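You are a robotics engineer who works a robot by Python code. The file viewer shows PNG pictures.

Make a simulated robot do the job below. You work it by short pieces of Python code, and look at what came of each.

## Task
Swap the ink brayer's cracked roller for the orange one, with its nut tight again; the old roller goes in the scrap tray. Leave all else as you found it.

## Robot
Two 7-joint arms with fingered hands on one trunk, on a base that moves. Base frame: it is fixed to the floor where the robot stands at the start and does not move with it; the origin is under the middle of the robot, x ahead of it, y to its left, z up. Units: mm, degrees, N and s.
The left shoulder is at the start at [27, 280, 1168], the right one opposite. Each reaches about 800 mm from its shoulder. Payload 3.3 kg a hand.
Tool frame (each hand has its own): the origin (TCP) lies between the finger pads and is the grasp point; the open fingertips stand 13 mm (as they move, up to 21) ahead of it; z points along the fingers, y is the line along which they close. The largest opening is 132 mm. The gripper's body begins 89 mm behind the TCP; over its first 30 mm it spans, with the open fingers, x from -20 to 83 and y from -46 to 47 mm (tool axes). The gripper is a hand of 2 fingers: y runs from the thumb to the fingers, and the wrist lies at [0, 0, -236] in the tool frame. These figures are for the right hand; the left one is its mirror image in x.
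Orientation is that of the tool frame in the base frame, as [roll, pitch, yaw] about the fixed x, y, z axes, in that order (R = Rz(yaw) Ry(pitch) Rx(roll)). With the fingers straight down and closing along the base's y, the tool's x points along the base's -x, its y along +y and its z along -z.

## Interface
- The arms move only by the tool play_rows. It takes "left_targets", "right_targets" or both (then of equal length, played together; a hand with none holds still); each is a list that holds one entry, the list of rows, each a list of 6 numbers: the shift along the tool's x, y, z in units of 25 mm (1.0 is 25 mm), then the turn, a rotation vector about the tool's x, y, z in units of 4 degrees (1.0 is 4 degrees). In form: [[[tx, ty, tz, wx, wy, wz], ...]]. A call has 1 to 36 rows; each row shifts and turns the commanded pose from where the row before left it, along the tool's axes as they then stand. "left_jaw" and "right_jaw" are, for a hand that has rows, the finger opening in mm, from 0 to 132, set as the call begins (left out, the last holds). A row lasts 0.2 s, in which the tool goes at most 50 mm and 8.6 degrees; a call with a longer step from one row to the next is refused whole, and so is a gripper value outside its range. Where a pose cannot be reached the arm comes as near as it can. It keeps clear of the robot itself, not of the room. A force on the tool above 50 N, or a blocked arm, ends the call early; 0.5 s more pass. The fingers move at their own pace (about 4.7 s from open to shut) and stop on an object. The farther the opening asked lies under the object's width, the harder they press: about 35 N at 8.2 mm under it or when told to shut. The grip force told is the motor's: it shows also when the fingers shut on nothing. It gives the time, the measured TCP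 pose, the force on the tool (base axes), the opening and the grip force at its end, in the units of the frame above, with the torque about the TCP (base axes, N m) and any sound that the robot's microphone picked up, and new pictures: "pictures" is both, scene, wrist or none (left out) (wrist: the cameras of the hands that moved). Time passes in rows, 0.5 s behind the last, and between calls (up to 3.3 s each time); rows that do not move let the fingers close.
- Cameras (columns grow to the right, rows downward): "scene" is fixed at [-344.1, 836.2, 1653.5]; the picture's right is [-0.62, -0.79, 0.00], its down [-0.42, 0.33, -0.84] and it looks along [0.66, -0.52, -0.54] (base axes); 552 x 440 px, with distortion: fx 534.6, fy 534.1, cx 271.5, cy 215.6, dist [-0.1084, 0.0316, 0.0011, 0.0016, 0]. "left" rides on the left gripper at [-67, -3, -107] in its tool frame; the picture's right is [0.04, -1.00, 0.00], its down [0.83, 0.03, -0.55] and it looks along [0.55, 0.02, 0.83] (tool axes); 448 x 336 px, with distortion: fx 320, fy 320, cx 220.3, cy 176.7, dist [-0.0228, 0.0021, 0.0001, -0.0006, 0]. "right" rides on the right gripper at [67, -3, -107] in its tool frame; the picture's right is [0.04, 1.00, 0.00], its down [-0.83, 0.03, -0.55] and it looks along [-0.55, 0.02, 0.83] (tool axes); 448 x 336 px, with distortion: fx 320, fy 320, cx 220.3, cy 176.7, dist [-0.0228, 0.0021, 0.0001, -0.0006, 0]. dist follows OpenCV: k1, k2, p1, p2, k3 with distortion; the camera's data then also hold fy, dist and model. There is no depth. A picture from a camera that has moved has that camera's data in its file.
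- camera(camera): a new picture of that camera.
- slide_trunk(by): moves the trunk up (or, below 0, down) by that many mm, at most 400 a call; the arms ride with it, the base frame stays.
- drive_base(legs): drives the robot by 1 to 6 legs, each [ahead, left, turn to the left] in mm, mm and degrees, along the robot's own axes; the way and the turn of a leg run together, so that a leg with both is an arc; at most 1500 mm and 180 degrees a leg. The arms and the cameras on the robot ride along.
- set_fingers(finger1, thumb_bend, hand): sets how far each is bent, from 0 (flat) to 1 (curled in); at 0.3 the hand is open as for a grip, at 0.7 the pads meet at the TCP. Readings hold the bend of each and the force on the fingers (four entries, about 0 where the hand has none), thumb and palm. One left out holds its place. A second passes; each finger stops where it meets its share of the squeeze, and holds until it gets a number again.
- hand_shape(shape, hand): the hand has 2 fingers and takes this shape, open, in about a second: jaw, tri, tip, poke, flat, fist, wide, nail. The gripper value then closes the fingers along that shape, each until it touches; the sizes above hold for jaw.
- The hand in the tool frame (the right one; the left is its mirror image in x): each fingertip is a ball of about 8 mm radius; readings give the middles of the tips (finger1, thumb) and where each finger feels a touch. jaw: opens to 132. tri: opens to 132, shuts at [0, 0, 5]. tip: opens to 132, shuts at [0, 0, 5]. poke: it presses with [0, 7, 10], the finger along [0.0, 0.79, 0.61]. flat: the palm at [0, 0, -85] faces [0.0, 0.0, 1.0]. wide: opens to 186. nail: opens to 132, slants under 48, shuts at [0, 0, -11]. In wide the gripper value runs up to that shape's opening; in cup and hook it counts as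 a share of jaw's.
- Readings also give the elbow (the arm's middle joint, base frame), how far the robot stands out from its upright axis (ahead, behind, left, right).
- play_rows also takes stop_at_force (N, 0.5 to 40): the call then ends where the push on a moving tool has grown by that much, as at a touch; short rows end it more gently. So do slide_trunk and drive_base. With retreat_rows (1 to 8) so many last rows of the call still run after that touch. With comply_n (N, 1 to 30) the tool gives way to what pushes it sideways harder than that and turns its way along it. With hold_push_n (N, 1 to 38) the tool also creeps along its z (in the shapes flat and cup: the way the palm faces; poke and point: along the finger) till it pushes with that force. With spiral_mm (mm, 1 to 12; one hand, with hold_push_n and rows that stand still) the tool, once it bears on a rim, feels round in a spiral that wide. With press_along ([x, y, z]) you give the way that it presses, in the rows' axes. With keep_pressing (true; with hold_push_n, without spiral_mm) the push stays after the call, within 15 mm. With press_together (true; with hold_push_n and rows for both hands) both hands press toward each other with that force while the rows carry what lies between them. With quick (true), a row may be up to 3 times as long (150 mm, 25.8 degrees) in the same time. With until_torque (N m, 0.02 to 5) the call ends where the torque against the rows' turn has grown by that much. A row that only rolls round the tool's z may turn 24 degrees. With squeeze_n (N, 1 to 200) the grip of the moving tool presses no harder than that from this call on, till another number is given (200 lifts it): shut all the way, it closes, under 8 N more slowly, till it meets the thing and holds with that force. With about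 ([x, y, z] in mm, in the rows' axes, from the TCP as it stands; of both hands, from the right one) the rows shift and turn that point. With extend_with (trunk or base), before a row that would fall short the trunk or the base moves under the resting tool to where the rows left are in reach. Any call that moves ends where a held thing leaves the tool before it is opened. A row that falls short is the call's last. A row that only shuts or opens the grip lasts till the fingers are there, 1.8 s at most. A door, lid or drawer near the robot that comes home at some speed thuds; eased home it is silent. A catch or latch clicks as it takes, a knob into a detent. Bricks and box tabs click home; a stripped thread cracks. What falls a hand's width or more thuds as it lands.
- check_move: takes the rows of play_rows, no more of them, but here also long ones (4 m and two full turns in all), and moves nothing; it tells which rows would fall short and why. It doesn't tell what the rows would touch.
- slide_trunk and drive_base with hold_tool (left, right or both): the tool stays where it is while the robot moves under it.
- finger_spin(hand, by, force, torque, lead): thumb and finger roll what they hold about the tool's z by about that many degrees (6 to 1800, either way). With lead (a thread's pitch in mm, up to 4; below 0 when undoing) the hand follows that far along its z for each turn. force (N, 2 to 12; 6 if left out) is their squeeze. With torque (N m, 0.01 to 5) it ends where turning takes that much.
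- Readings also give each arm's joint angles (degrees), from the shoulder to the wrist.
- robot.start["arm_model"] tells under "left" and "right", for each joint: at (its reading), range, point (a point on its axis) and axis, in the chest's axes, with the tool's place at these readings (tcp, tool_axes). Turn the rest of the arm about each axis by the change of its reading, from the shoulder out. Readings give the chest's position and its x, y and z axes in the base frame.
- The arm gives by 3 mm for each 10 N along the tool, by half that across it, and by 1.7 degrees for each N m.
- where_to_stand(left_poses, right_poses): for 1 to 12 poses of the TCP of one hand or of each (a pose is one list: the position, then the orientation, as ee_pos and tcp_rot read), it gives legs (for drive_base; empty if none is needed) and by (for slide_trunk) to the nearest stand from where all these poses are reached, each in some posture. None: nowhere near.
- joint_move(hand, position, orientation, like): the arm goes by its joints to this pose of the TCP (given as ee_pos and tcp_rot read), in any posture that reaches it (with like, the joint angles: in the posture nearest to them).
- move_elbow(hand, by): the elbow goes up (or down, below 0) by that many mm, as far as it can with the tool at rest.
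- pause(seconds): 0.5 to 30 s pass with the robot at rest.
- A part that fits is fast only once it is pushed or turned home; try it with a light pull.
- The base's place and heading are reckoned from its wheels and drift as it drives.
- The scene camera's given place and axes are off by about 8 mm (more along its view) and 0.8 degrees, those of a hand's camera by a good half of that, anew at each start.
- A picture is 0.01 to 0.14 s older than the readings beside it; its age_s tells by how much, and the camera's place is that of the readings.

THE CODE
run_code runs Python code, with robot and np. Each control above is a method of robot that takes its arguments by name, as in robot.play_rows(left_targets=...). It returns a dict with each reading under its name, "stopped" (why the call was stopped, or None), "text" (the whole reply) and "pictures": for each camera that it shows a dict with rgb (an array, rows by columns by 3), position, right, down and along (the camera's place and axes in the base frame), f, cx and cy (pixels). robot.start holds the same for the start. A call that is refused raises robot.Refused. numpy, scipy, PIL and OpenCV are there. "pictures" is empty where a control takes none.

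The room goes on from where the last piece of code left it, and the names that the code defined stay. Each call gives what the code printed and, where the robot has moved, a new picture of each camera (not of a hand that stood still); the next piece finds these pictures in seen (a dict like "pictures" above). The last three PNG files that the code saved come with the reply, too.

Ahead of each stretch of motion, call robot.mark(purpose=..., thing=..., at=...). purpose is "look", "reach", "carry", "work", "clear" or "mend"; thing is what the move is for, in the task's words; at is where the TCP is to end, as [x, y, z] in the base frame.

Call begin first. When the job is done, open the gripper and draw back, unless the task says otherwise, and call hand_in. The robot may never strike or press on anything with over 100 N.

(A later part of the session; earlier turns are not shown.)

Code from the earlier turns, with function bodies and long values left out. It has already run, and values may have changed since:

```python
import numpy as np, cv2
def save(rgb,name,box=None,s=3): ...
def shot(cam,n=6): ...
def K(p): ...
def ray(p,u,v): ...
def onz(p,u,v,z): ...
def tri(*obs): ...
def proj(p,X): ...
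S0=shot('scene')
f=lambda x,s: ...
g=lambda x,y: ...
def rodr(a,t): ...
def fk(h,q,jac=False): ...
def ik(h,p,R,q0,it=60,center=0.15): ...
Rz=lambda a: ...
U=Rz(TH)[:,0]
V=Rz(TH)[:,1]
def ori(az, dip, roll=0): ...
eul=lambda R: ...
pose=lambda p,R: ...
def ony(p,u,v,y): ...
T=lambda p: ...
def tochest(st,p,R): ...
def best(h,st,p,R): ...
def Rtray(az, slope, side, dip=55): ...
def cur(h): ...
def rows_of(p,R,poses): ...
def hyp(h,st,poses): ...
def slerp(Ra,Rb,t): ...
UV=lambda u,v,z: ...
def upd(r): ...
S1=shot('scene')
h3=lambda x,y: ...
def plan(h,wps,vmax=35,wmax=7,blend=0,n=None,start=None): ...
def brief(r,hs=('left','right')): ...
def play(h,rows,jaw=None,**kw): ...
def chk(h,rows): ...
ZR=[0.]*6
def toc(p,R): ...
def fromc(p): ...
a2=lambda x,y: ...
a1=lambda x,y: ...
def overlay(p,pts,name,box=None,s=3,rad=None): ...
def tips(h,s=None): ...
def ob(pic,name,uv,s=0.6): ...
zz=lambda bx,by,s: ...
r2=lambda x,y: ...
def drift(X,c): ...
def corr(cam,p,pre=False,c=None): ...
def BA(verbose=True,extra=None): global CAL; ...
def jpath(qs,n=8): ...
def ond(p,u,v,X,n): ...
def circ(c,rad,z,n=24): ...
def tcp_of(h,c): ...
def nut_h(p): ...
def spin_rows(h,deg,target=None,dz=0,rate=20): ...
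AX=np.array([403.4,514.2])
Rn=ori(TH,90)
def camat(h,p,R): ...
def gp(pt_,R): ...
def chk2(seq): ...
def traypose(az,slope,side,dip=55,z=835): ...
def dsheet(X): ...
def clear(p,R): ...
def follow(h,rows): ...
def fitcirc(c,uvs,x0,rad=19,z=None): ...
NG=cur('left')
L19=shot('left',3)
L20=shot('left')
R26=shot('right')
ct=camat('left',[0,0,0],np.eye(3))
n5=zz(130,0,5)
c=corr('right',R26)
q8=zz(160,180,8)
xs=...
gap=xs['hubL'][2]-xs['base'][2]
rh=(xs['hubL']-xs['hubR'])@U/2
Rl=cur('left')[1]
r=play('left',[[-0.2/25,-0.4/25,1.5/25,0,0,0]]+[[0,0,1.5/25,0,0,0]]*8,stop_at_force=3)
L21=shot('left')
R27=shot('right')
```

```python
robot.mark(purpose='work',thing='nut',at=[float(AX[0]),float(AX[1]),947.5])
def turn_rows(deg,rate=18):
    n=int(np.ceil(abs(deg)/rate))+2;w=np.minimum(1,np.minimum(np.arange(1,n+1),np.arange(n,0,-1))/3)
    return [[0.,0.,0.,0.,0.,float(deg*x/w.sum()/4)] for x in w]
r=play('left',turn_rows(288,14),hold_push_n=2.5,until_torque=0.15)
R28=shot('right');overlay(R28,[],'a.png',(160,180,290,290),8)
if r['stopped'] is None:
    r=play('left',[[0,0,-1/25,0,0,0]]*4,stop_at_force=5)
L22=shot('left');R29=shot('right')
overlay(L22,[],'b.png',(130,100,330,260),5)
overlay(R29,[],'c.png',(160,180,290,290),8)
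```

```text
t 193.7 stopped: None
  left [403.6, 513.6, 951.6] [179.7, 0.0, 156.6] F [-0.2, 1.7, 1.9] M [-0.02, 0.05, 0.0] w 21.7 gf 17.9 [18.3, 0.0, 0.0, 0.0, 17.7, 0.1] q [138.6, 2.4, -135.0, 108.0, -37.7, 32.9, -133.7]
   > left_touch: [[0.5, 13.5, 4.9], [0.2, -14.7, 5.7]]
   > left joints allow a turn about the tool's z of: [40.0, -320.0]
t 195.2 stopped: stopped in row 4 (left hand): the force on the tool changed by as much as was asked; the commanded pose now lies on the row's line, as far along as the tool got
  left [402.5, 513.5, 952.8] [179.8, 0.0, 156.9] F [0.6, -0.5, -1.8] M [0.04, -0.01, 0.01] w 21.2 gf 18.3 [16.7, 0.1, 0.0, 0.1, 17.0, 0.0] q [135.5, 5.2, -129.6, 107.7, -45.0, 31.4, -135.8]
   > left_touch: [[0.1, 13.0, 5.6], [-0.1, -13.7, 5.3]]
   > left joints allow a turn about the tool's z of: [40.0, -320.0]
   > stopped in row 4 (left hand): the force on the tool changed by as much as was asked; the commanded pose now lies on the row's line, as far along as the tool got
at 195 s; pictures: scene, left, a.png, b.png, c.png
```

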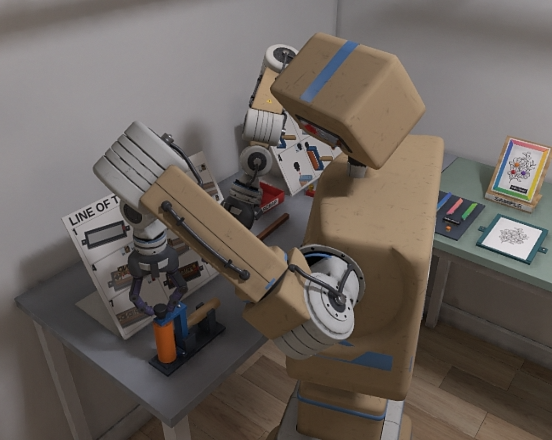

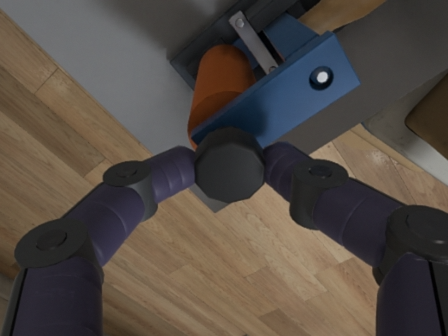

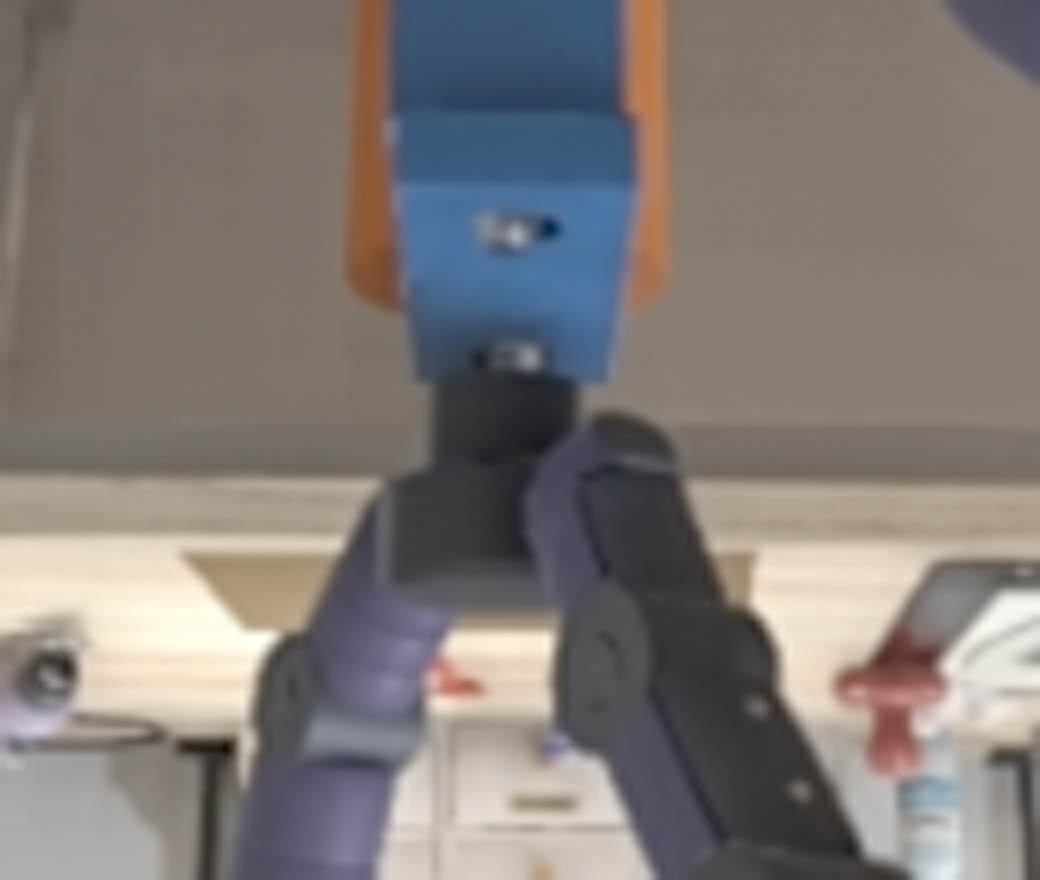

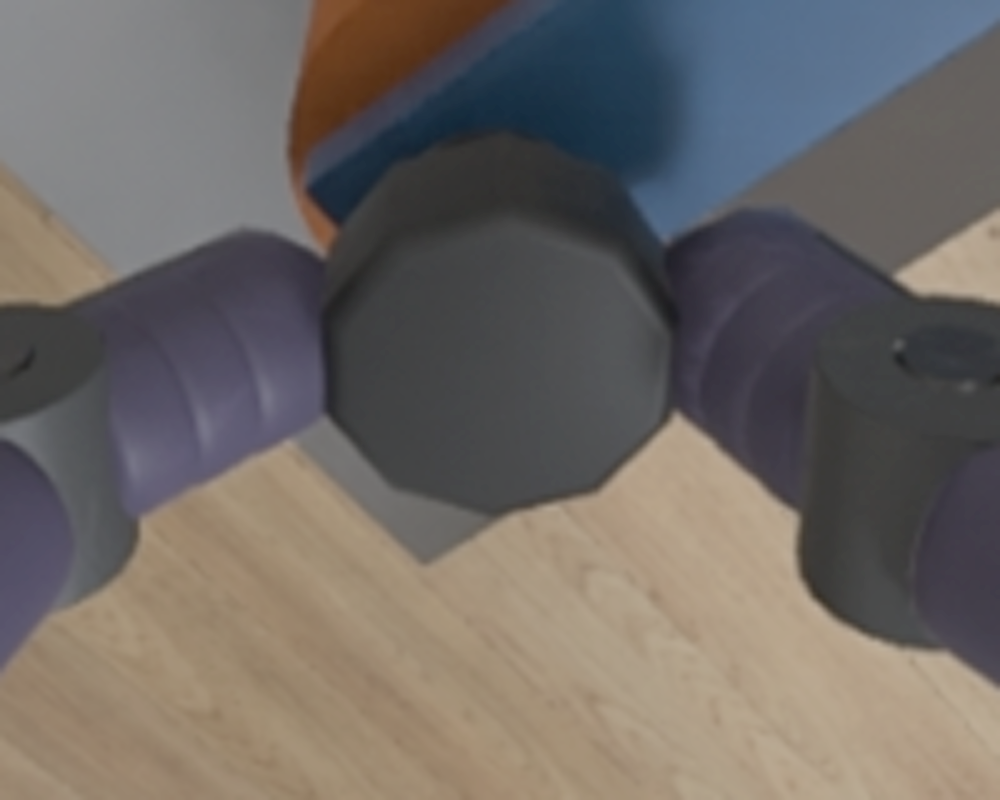

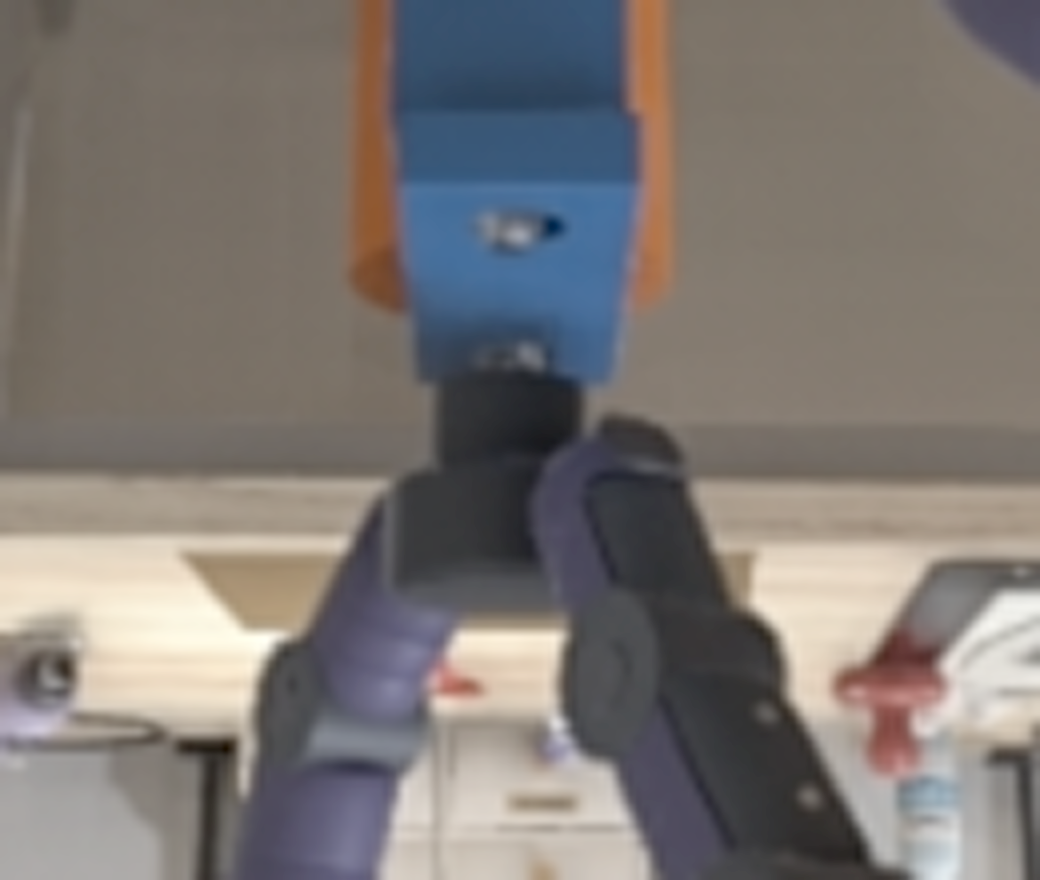

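```python
done=288.;Rs=ori(85,90)
for k in range(5):
    zt=952.7-done/360*1.25
    r=upd(robot.play_rows(left_targets=[[ZR]],left_jaw=34))
    if r['stopped'] or r['left_grip_width']<30: brief(r,('left',));break
    r=upd(robot.play_rows(left_targets=[spin_rows('left',-288,[403.3,514.1,zt],rate=23)]))
    print('regrip at',r['left_ee_pos'],r['left_tcp_rot'],'aim z',round(zt,1))
    if r['stopped'] or np.linalg.norm(cur('left')[0]-[403.3,514.1,zt])>2.6: brief(r,('left',));break
    r=upd(robot.play_rows(left_targets=[[ZR]*2],left_jaw=0,squeeze_n=18))
    if r['stopped'] or not 19<r['left_grip_width']<26: brief(r,('left',));break
    y0=r['left_tcp_rot'][2]
    r=play('left',spin_rows('left',288,dz=-1.0,rate=16 if k<3 else 11),until_torque=0.13)
    done+=(y0-r['left_tcp_rot'][2])%360;print('turned',round(done))
    if r['stopped']:break
L22=shot('left');R29=shot('right')
overlay(L22,[],'b.png',(130,100,330,260),5)
overlay(R29,[],'c.png',(160,180,290,290),8)
```

```text
regrip at [403.7, 513.5, 951.3] [-180.0, -0.2, 84.8] aim z 951.7
t 205.8 stopped: None
  left [404.2, 515.2, 948.8] [179.8, 0.0, 157.1] F [0.3, 0.1, -0.3] M [0.01, -0.03, 0.03] w 23.1 gf 18.2 [16.7, 0.0, 0.0, 0.0, 16.7, 0.0] q [134.9, 5.1, -129.7, 107.2, -45.2, 31.4, -136.0]
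   > left_touch: [[0.1, 12.9, 4.7], [0.4, -15.1, 5.5]]
   > left joints allow a turn about the tool's z of: [40.0, -320.0]
turned 576
regrip at [403.6, 513.6, 950.3] [179.8, 0.1, 85.1] aim z 950.7
t 216.3 stopped: None
  left [403.6, 515.5, 950.6] [179.9, -0.2, 157.0] F [0.4, -1.1, 0.6] M [-0.01, -0.03, 0.04] w 23.2 gf 18.1 [15.2, 0.0, 0.0, 0.0, 16.8, 0.0] q [134.8, 5.2, -129.6, 107.1, -45.4, 31.5, -136.3]
   > left_touch: [[-0.2, 14.6, 5.8], [-1.1, -12.8, 4.1]]
   > left joints allow a turn about the tool's z of: [40.0, -320.0]
turned 863
regrip at [402.7, 514.8, 948.7] [180.0, 0.1, 85.0] aim z 949.7
t 227.1 stopped: None
  left [405.7, 513.6, 947.9] [179.7, -0.1, 156.9] F [-0.9, 1.6, 1.4] M [0.01, -0.01, 0.02] w 24.0 gf 17.6 [17.0, 0.1, 0.0, 0.0, 16.2, 0.0] q [134.4, 4.9, -129.3, 107.2, -45.6, 30.8, -136.1]
   > left_touch: [[0.3, 14.2, 4.6], [0.4, -12.7, 3.7]]
   > left joints allow a turn about the tool's z of: [40.0, -320.0]
turned 1151
regrip at [403.7, 514.1, 949.5] [-179.9, -0.3, 84.8] aim z 948.7
t 239.3 stopped: None
  left [403.3, 514.0, 949.7] [179.7, 0.1, 156.6] F [0.6, -1.3, -0.6] M [-0.02, -0.03, 0.04] w 23.3 gf 18.0 [15.3, 0.0, 0.0, 0.0, 16.5, 0.1] q [134.5, 5.7, -129.0, 108.0, -45.9, 30.4, -136.3]
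   > left_touch: [[0.6, 13.2, 4.7], [0.1, -12.9, 4.7]]
   > left joints allow a turn about the tool's z of: [40.0, -320.0]
turned 1439
regrip at [403.7, 514.4, 947.7] [-179.8, -0.2, 84.8] aim z 947.7
t 247.3 stopped: stopped in row 8 (left hand): the torque grew by the amount asked; the commanded pose is now the measured one
  left [403.7, 512.3, 945.9] [-179.9, 0.0, 24.4] F [0.3, 0.0, 0.0] M [-0.02, 0.0, 0.1] w 23.7 gf 18.1 [17.2, 0.1, 0.1, 0.0, 16.8, 0.0] q [125.3, 10.2, -115.7, 105.4, -62.9, 26.5, 86.0]
   > left_touch: [[-0.3, 13.5, 4.7], [0.0, -13.8, 3.6]]
   > left joints allow a turn about the tool's z of: [270.0, -90.0]
   > stopped in row 8 (left hand): the torque grew by the amount asked; the commanded pose is now the measured one
turned 1500
at 247 s; pictures: scene, left, b.png, c.png
```

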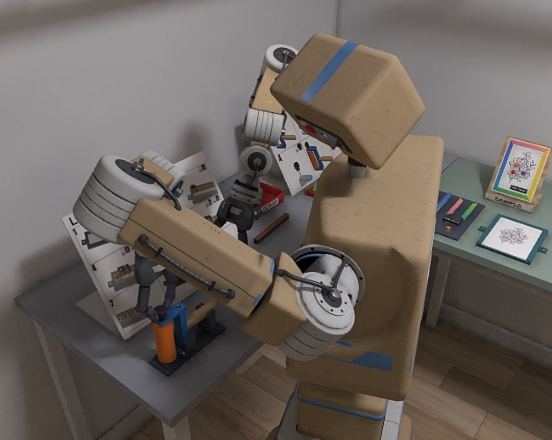

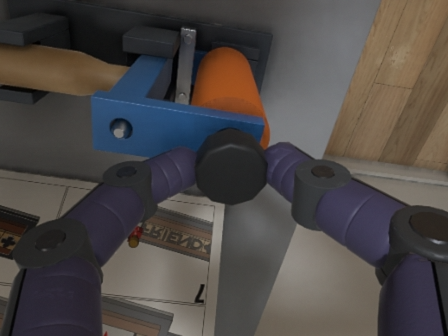

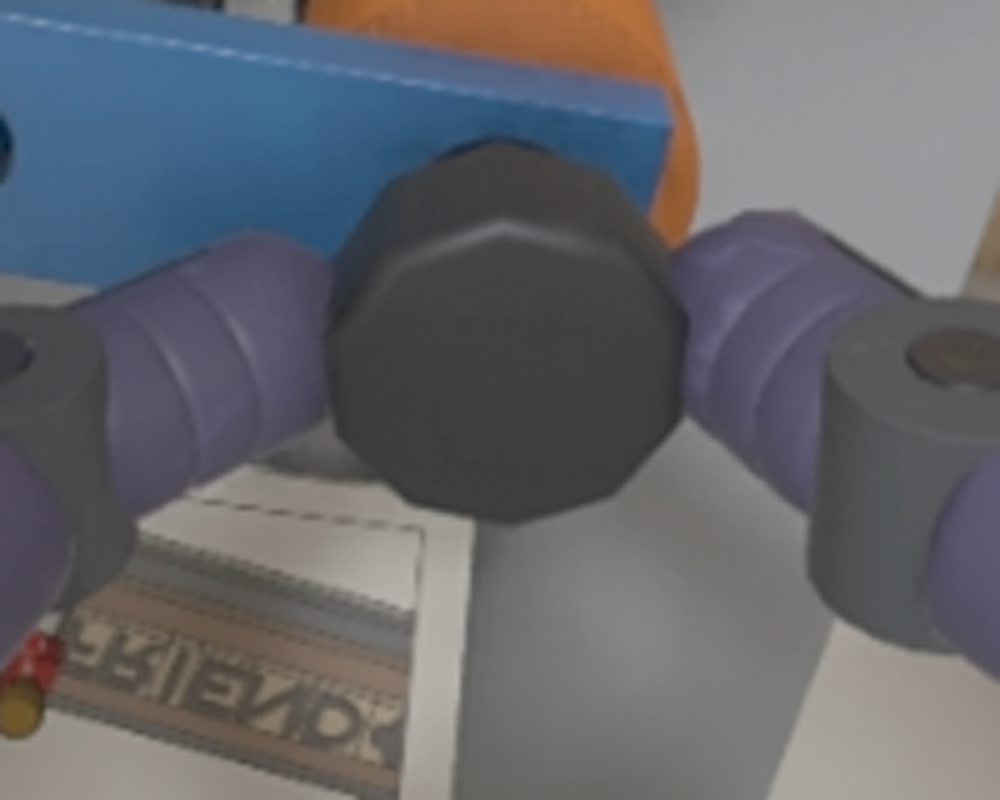

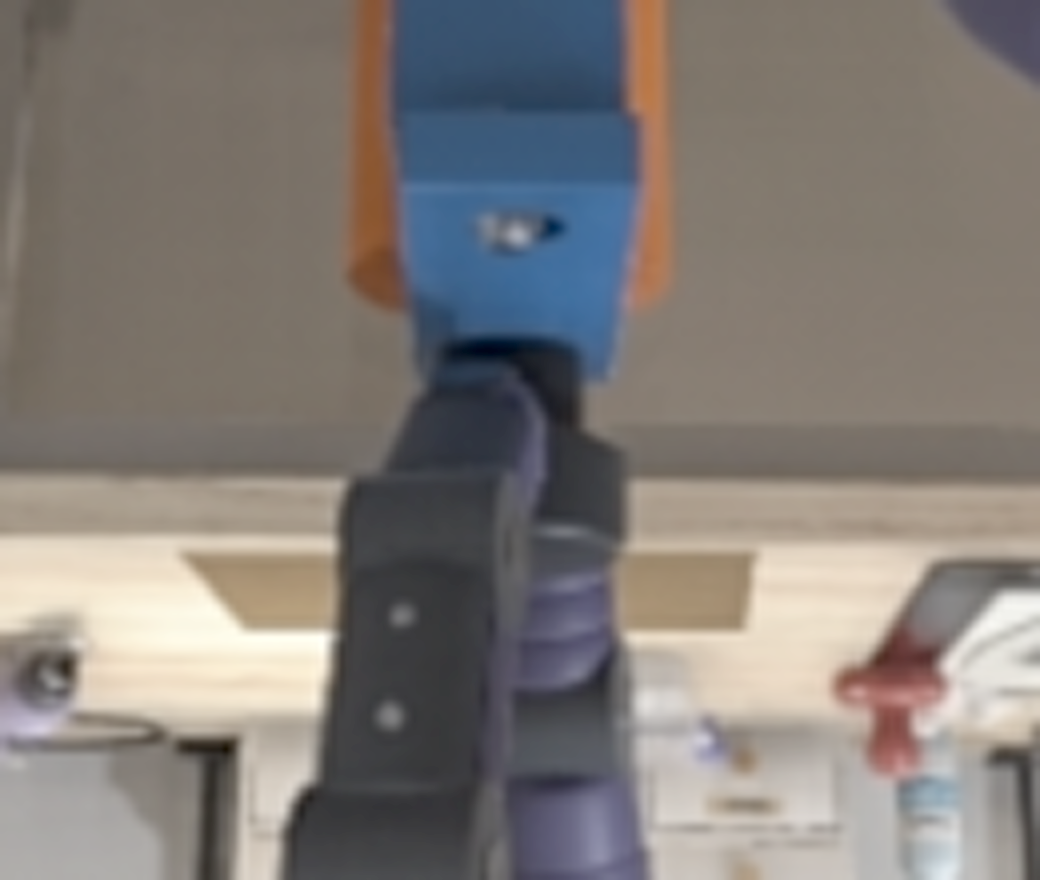

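```python
r=play('left',[[0,0,0,0,0,1.5/4]]*24,until_torque=0.15)
L23=shot('left');R30=shot('right')
overlay(L23,[],'b.png',(130,100,330,260),5)
overlay(R30,[],'c.png',(160,180,290,290),8)
```

```text
t 248.8 stopped: stopped in row 5 (left hand): the torque grew by the amount asked; the commanded pose is now the measured one
  left [403.2, 512.3, 945.9] [-179.9, 0.2, 19.3] F [1.2, -0.6, -0.2] M [0.02, 0.02, 0.23] w 23.6 gf 17.8 [16.0, 0.1, 0.1, 0.0, 15.6, 0.1] q [125.6, 10.1, -116.1, 105.3, -62.5, 26.9, 80.9]
   > left_touch: [[0.5, 12.3, 5.2], [0.0, -14.0, 3.9]]
   > left joints allow a turn about the tool's z of: [260.0, -90.0]
   > stopped in row 5 (left hand): the torque grew by the amount asked; the commanded pose is now the measured one
at 249 s; pictures: scene, left, b.png, c.png
```

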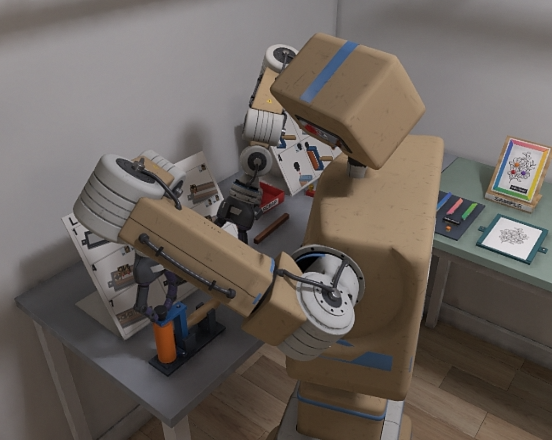

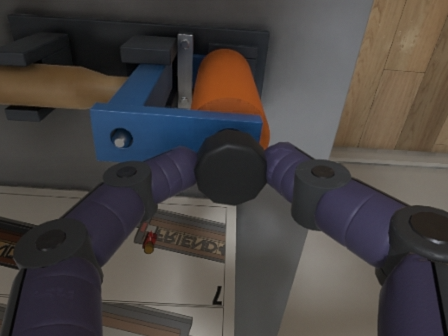

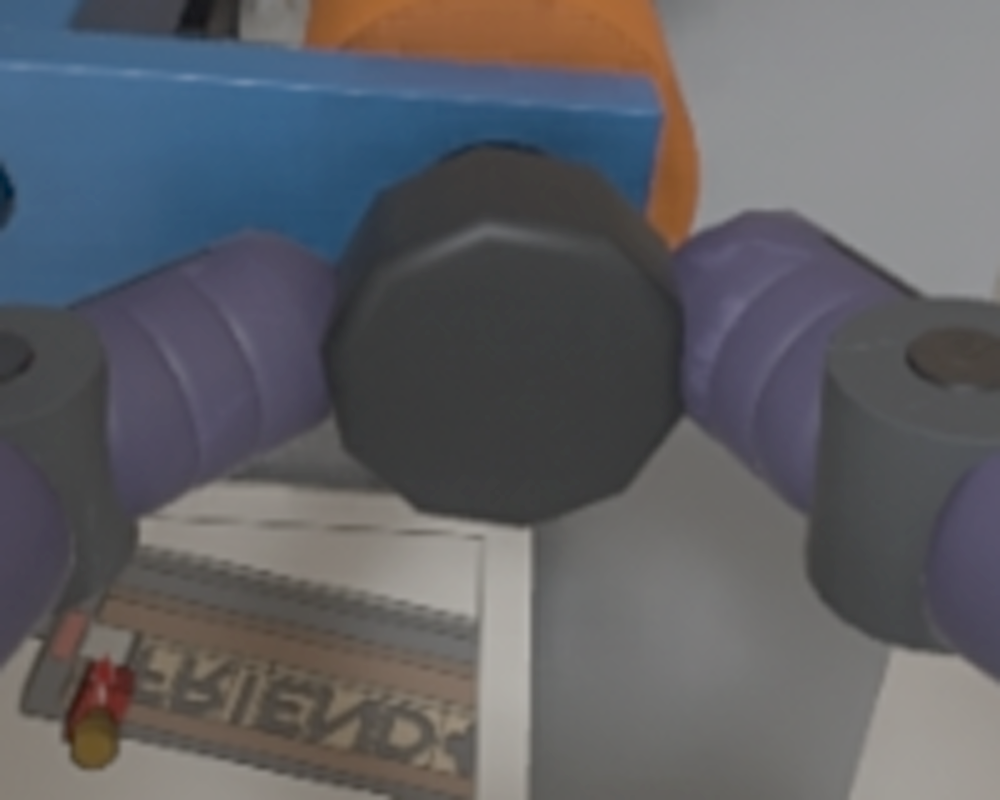

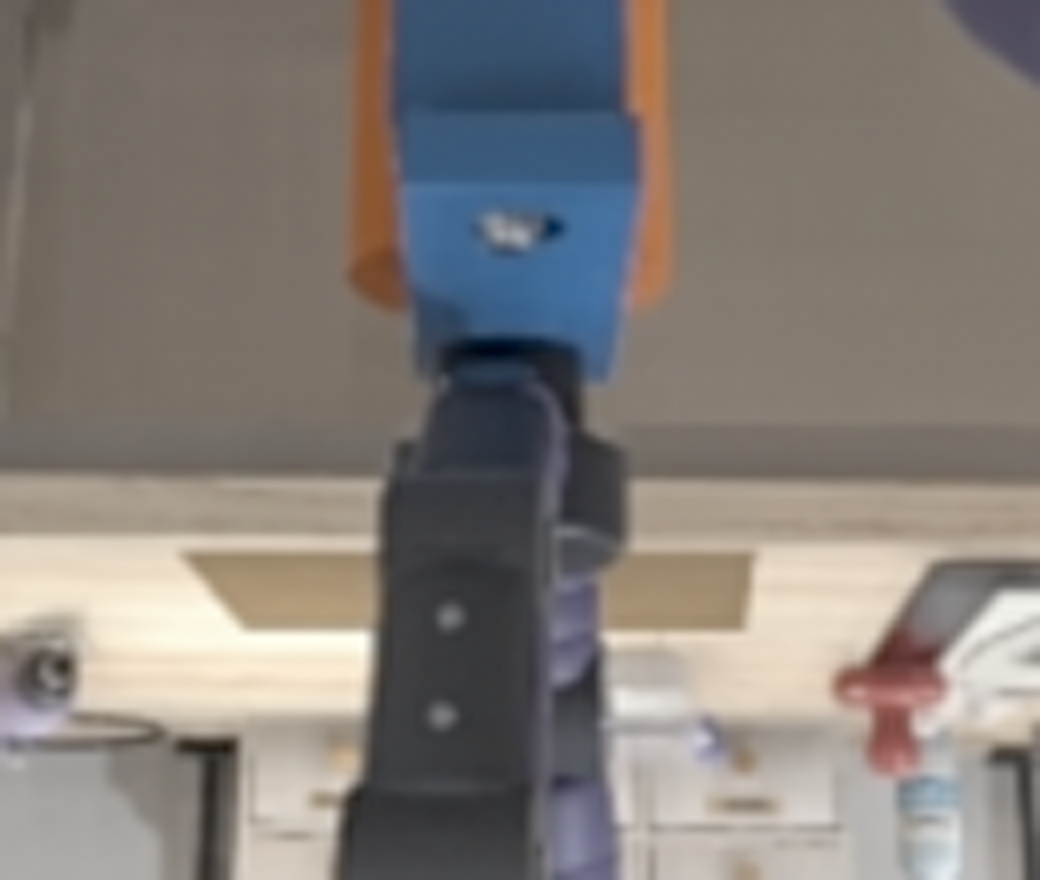

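```python
r=play('left',[[0,0,0,0,0,1/4]]*10,until_torque=0.12)
L24=shot('left',3);overlay(L24,[],'a.png',(130,100,330,260),5)
R31=shot('right',10);overlay(R31,[],'b.png',(200,185,250,260),13)
```

```text
t 253.2 stopped: stopped in row 10 (left hand): the torque grew by the amount asked; the commanded pose is now the measured one
  left [403.7, 512.5, 945.9] [-180.0, 0.4, 10.0] F [0.6, -0.9, 0.1] M [-0.02, -0.02, 0.31] w 23.6 gf 17.8 [16.9, 0.1, 0.0, 0.0, 15.9, 0.1] q [126.0, 9.7, -116.9, 105.1, -61.7, 27.3, 71.6]
   > left_touch: [[-0.3, 13.0, 5.0], [0.0, -14.2, 4.3]]
   > left joints allow a turn about the tool's z of: [250.0, -100.0]
   > stopped in row 10 (left hand): the torque grew by the amount asked; the commanded pose is now the measured one
at 253 s; pictures: scene, left, a.png, b.png
```

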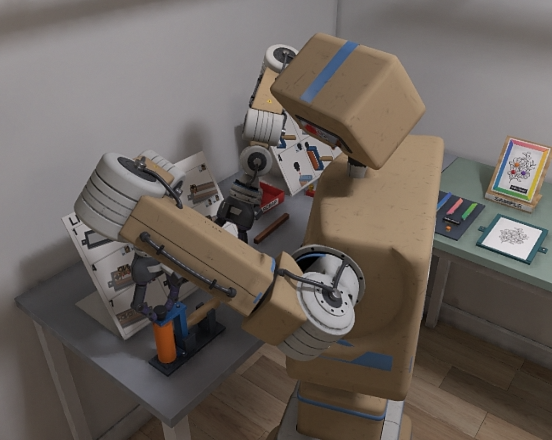

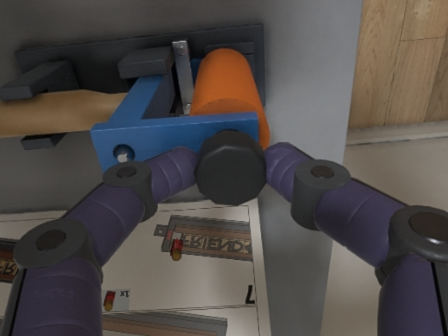

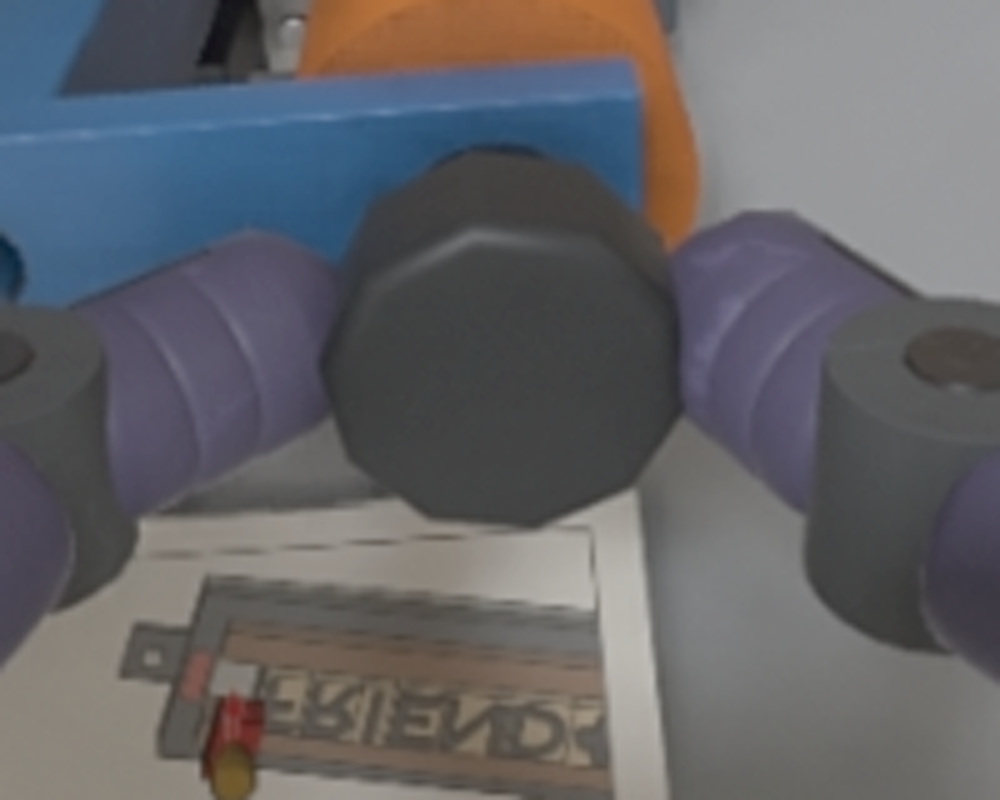

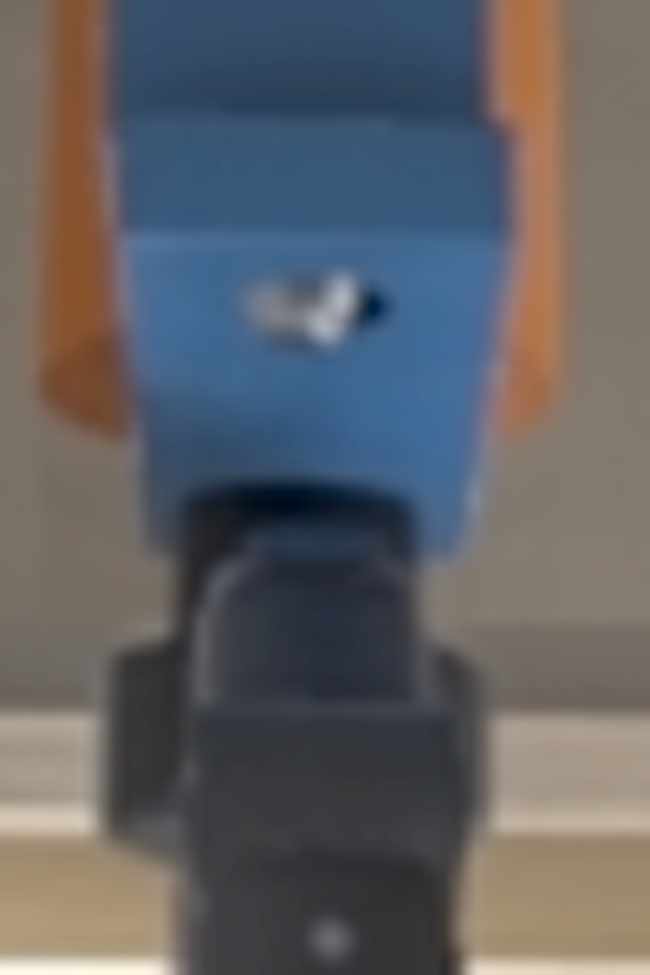

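```python
p,R=cur('left');pr,Rr=cur('right');tl=p+[0,0,125]-25*U+25*V
robot.mark(purpose='clear',thing='ink brayer',at=[float(x) for x in tl])
r=play('left',[ZR],jaw=42)
if r['left_grip_width']>32:
    lr=plan('left',[(p+[0,0,45],R),(tl,R)],vmax=22,blend=10)
    rr=plan('right',[(pr+[0,0,70]+15*U,Rr)],n=len(lr))
    cc=robot.check_move(left_targets=[lr],right_targets=[rr])['text'];print(cc)
    if cc.startswith('every'):
        r=upd(robot.play_rows(left_targets=[lr],right_targets=[rr],left_jaw=90,right_jaw=90));brief(r)
L25=shot('left');R32=shot('right');S8=shot('scene')
overlay(L25,[],'a.png',None,2.5)
save(R32['rgb'][::-1,::-1],'b.png',(150,110,300,336),5)
save(S8['rgb'],'c.png',None,2.5)
```

```text
t 254.4 stopped: None
  left [403.4, 512.7, 945.6] [-180.0, 0.4, 9.5] F [-0.7, -0.1, 0.1] M [0.01, -0.01, 0.0] w 43.0 gf 0.1 [0.0, 0.1, 0.0, 0.0, 0.0, 0.1] q [126.0, 9.7, -117.0, 105.1, -61.6, 27.3, 71.1]
   > left_mean force: [-0.02, -0.33, 0.57]
   > right_mean force: [-0.05, 0.05, -0.08]
   > left joints allow a turn about the tool's z of: [250.0, -100.0]
every row is in reach
left fingertips at the last pose, as now bent (base frame): [[379.0, 503.0, 1067.0], [368.0, 561.0, 1068.0]]
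right fingertips at the last pose, as now bent (base frame): [[426.0, 345.0, 1021.0], [498.0, 358.0, 1021.0]]
t 256.7 stopped: None
  left [374.2, 531.7, 1073.3] [-179.9, 0.4, 10.0] F [1.0, -0.5, 0.1] M [-0.03, -0.01, -0.02] w 87.5 gf 0.1 [0.0, 0.1, 0.0, 0.0, 0.0, 0.0] q [143.5, 15.2, -113.7, 102.9, -70.8, 46.4, 62.5]
  right [462.5, 349.7, 1026.0] [179.9, 32.0, -80.4] F [0.3, 0.8, 0.2] M [-0.02, -0.03, -0.01] w 87.4 gf 0.0 [0.1, 0.1, 0.0, 0.1, 0.1, 0.0] q [129.4, 28.2, -102.6, 131.2, -46.7, 6.9, 44.6]
   > left joints allow a turn about the tool's z of: [250.0, -110.0]
   > right joints allow a turn about the tool's z of: [130.0, -210.0]
at 257 s; pictures: scene, right, left, a.png, b.png, c.png
```

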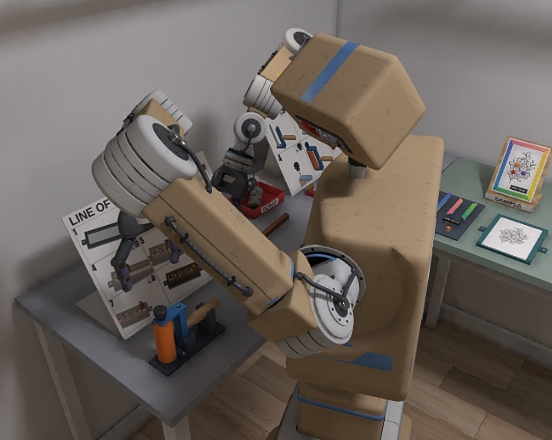

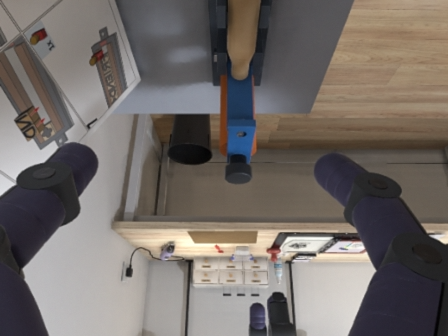

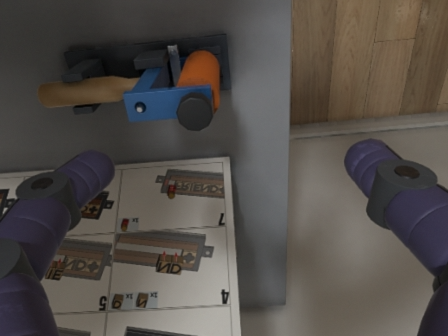

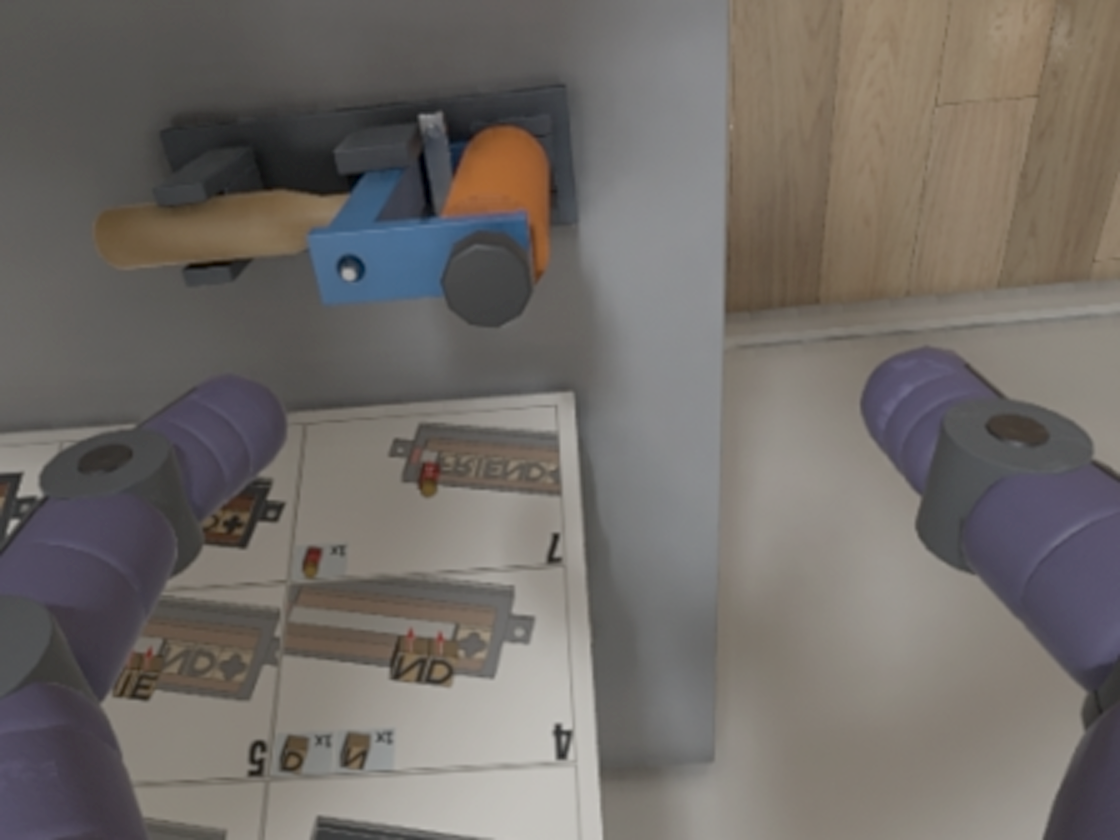

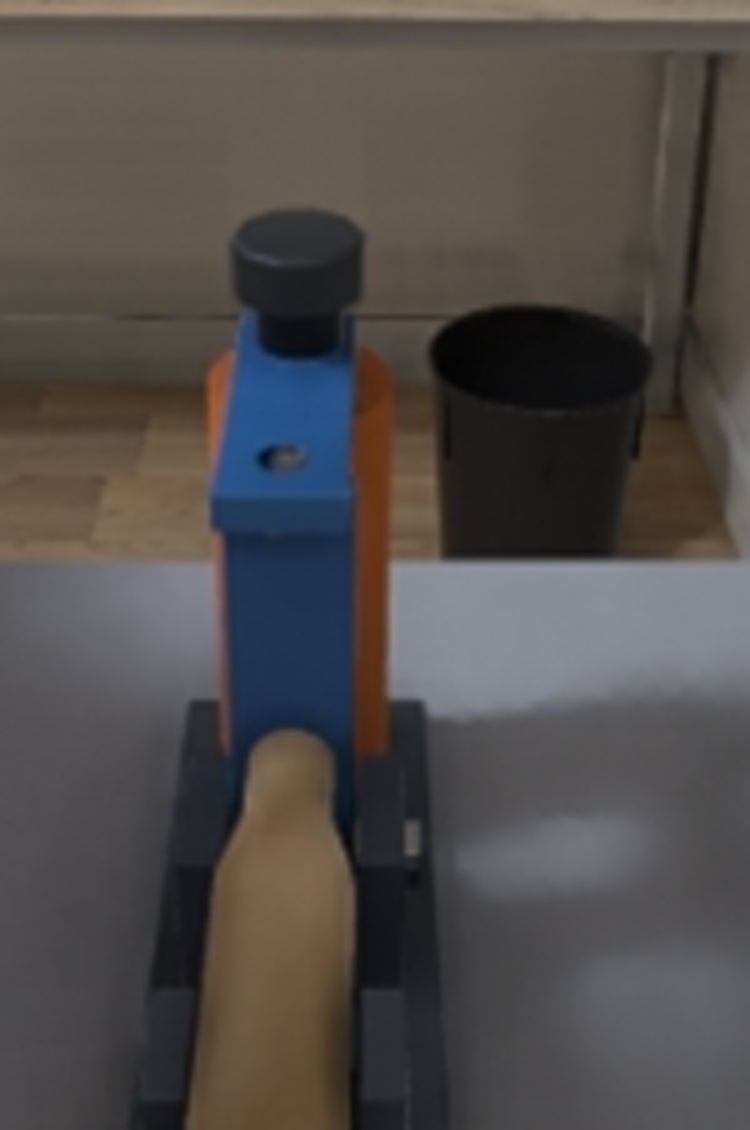

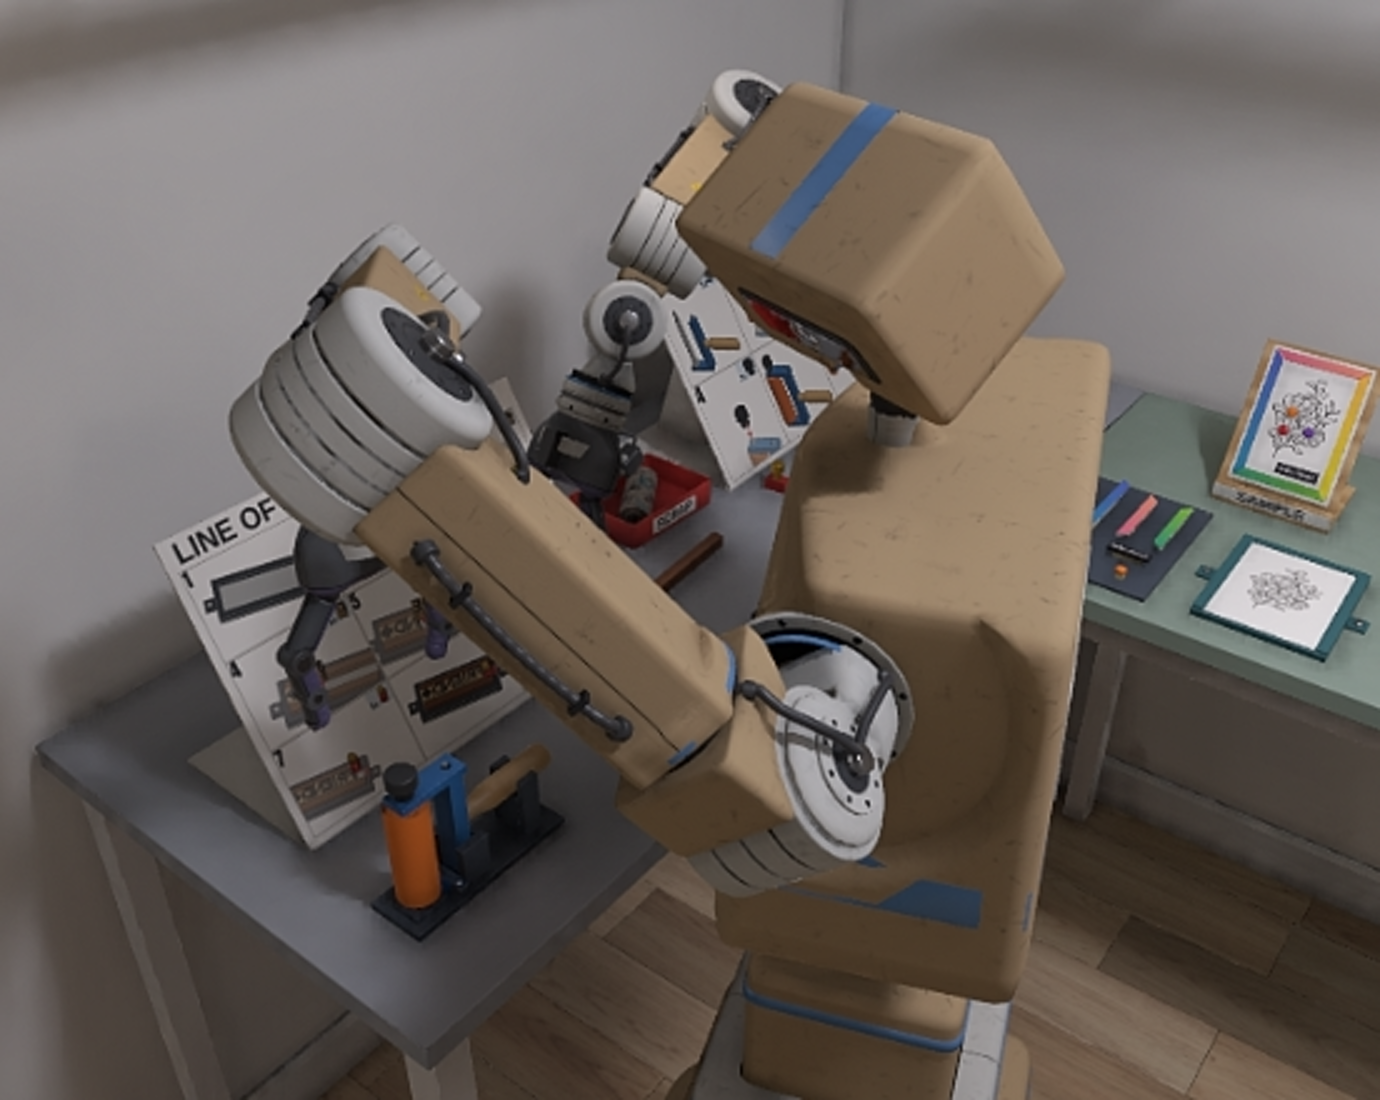

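```python
def shift(a,b,box):
    A=cv2.cvtColor(a,cv2.COLOR_RGB2GRAY).astype(np.float32);B=cv2.cvtColor(b,cv2.COLOR_RGB2GRAY).astype(np.float32)
    x0,y0,x1,y1=box;up_=lambda I:cv2.resize(I,None,fx=10,fy=10,interpolation=cv2.INTER_CUBIC)
    m=cv2.matchTemplate(up_(B[y0-6:y1+6,x0-6:x1+6]),up_(A[y0-6:y1+6,x0-6:x1+6])[60:-60,60:-60],cv2.TM_CCOEFF_NORMED)
    _,s,_,l=cv2.minMaxLoc(m);return (l[0]-60)/10,(l[1]-60)/10,round(s,2)
print('nut',shift(S0['rgb'],S8['rgb'],(151,302,168,316)),'arm',shift(S0['rgb'],S8['rgb'],(170,298,188,310)),'stand',shift(S0['rgb'],S8['rgb'],(146,366,180,379)),'tray',shift(S1['rgb'],S8['rgb'],(252,198,282,218)))
save(np.hstack([S0['rgb'][292:382,140:232],S8['rgb'][292:382,140:232]]),'a.png',None,7)
```

```text
nut (-0.3, 0.0, 0.98) arm (6.0, -4.2, 0.69) stand (0.4, 0.1, 0.9) tray (2.9, 0.7, 0.8)
at 257 s; pictures: a.png
```

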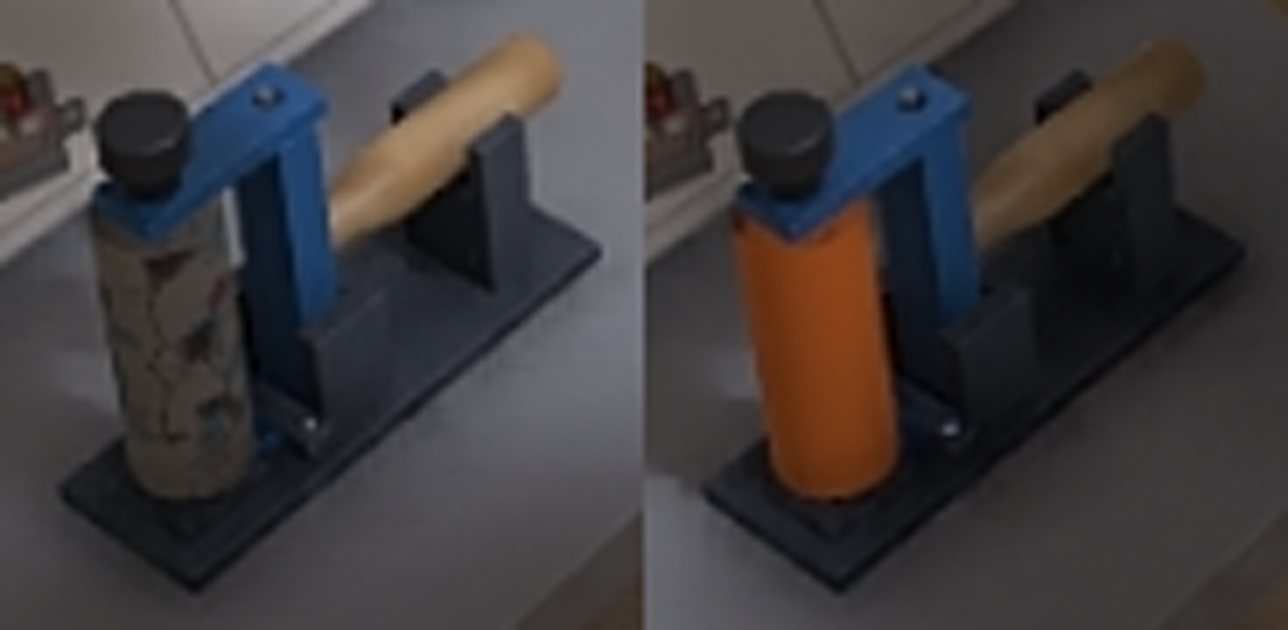

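Request:
hand_in()

```text
Handed in.
```

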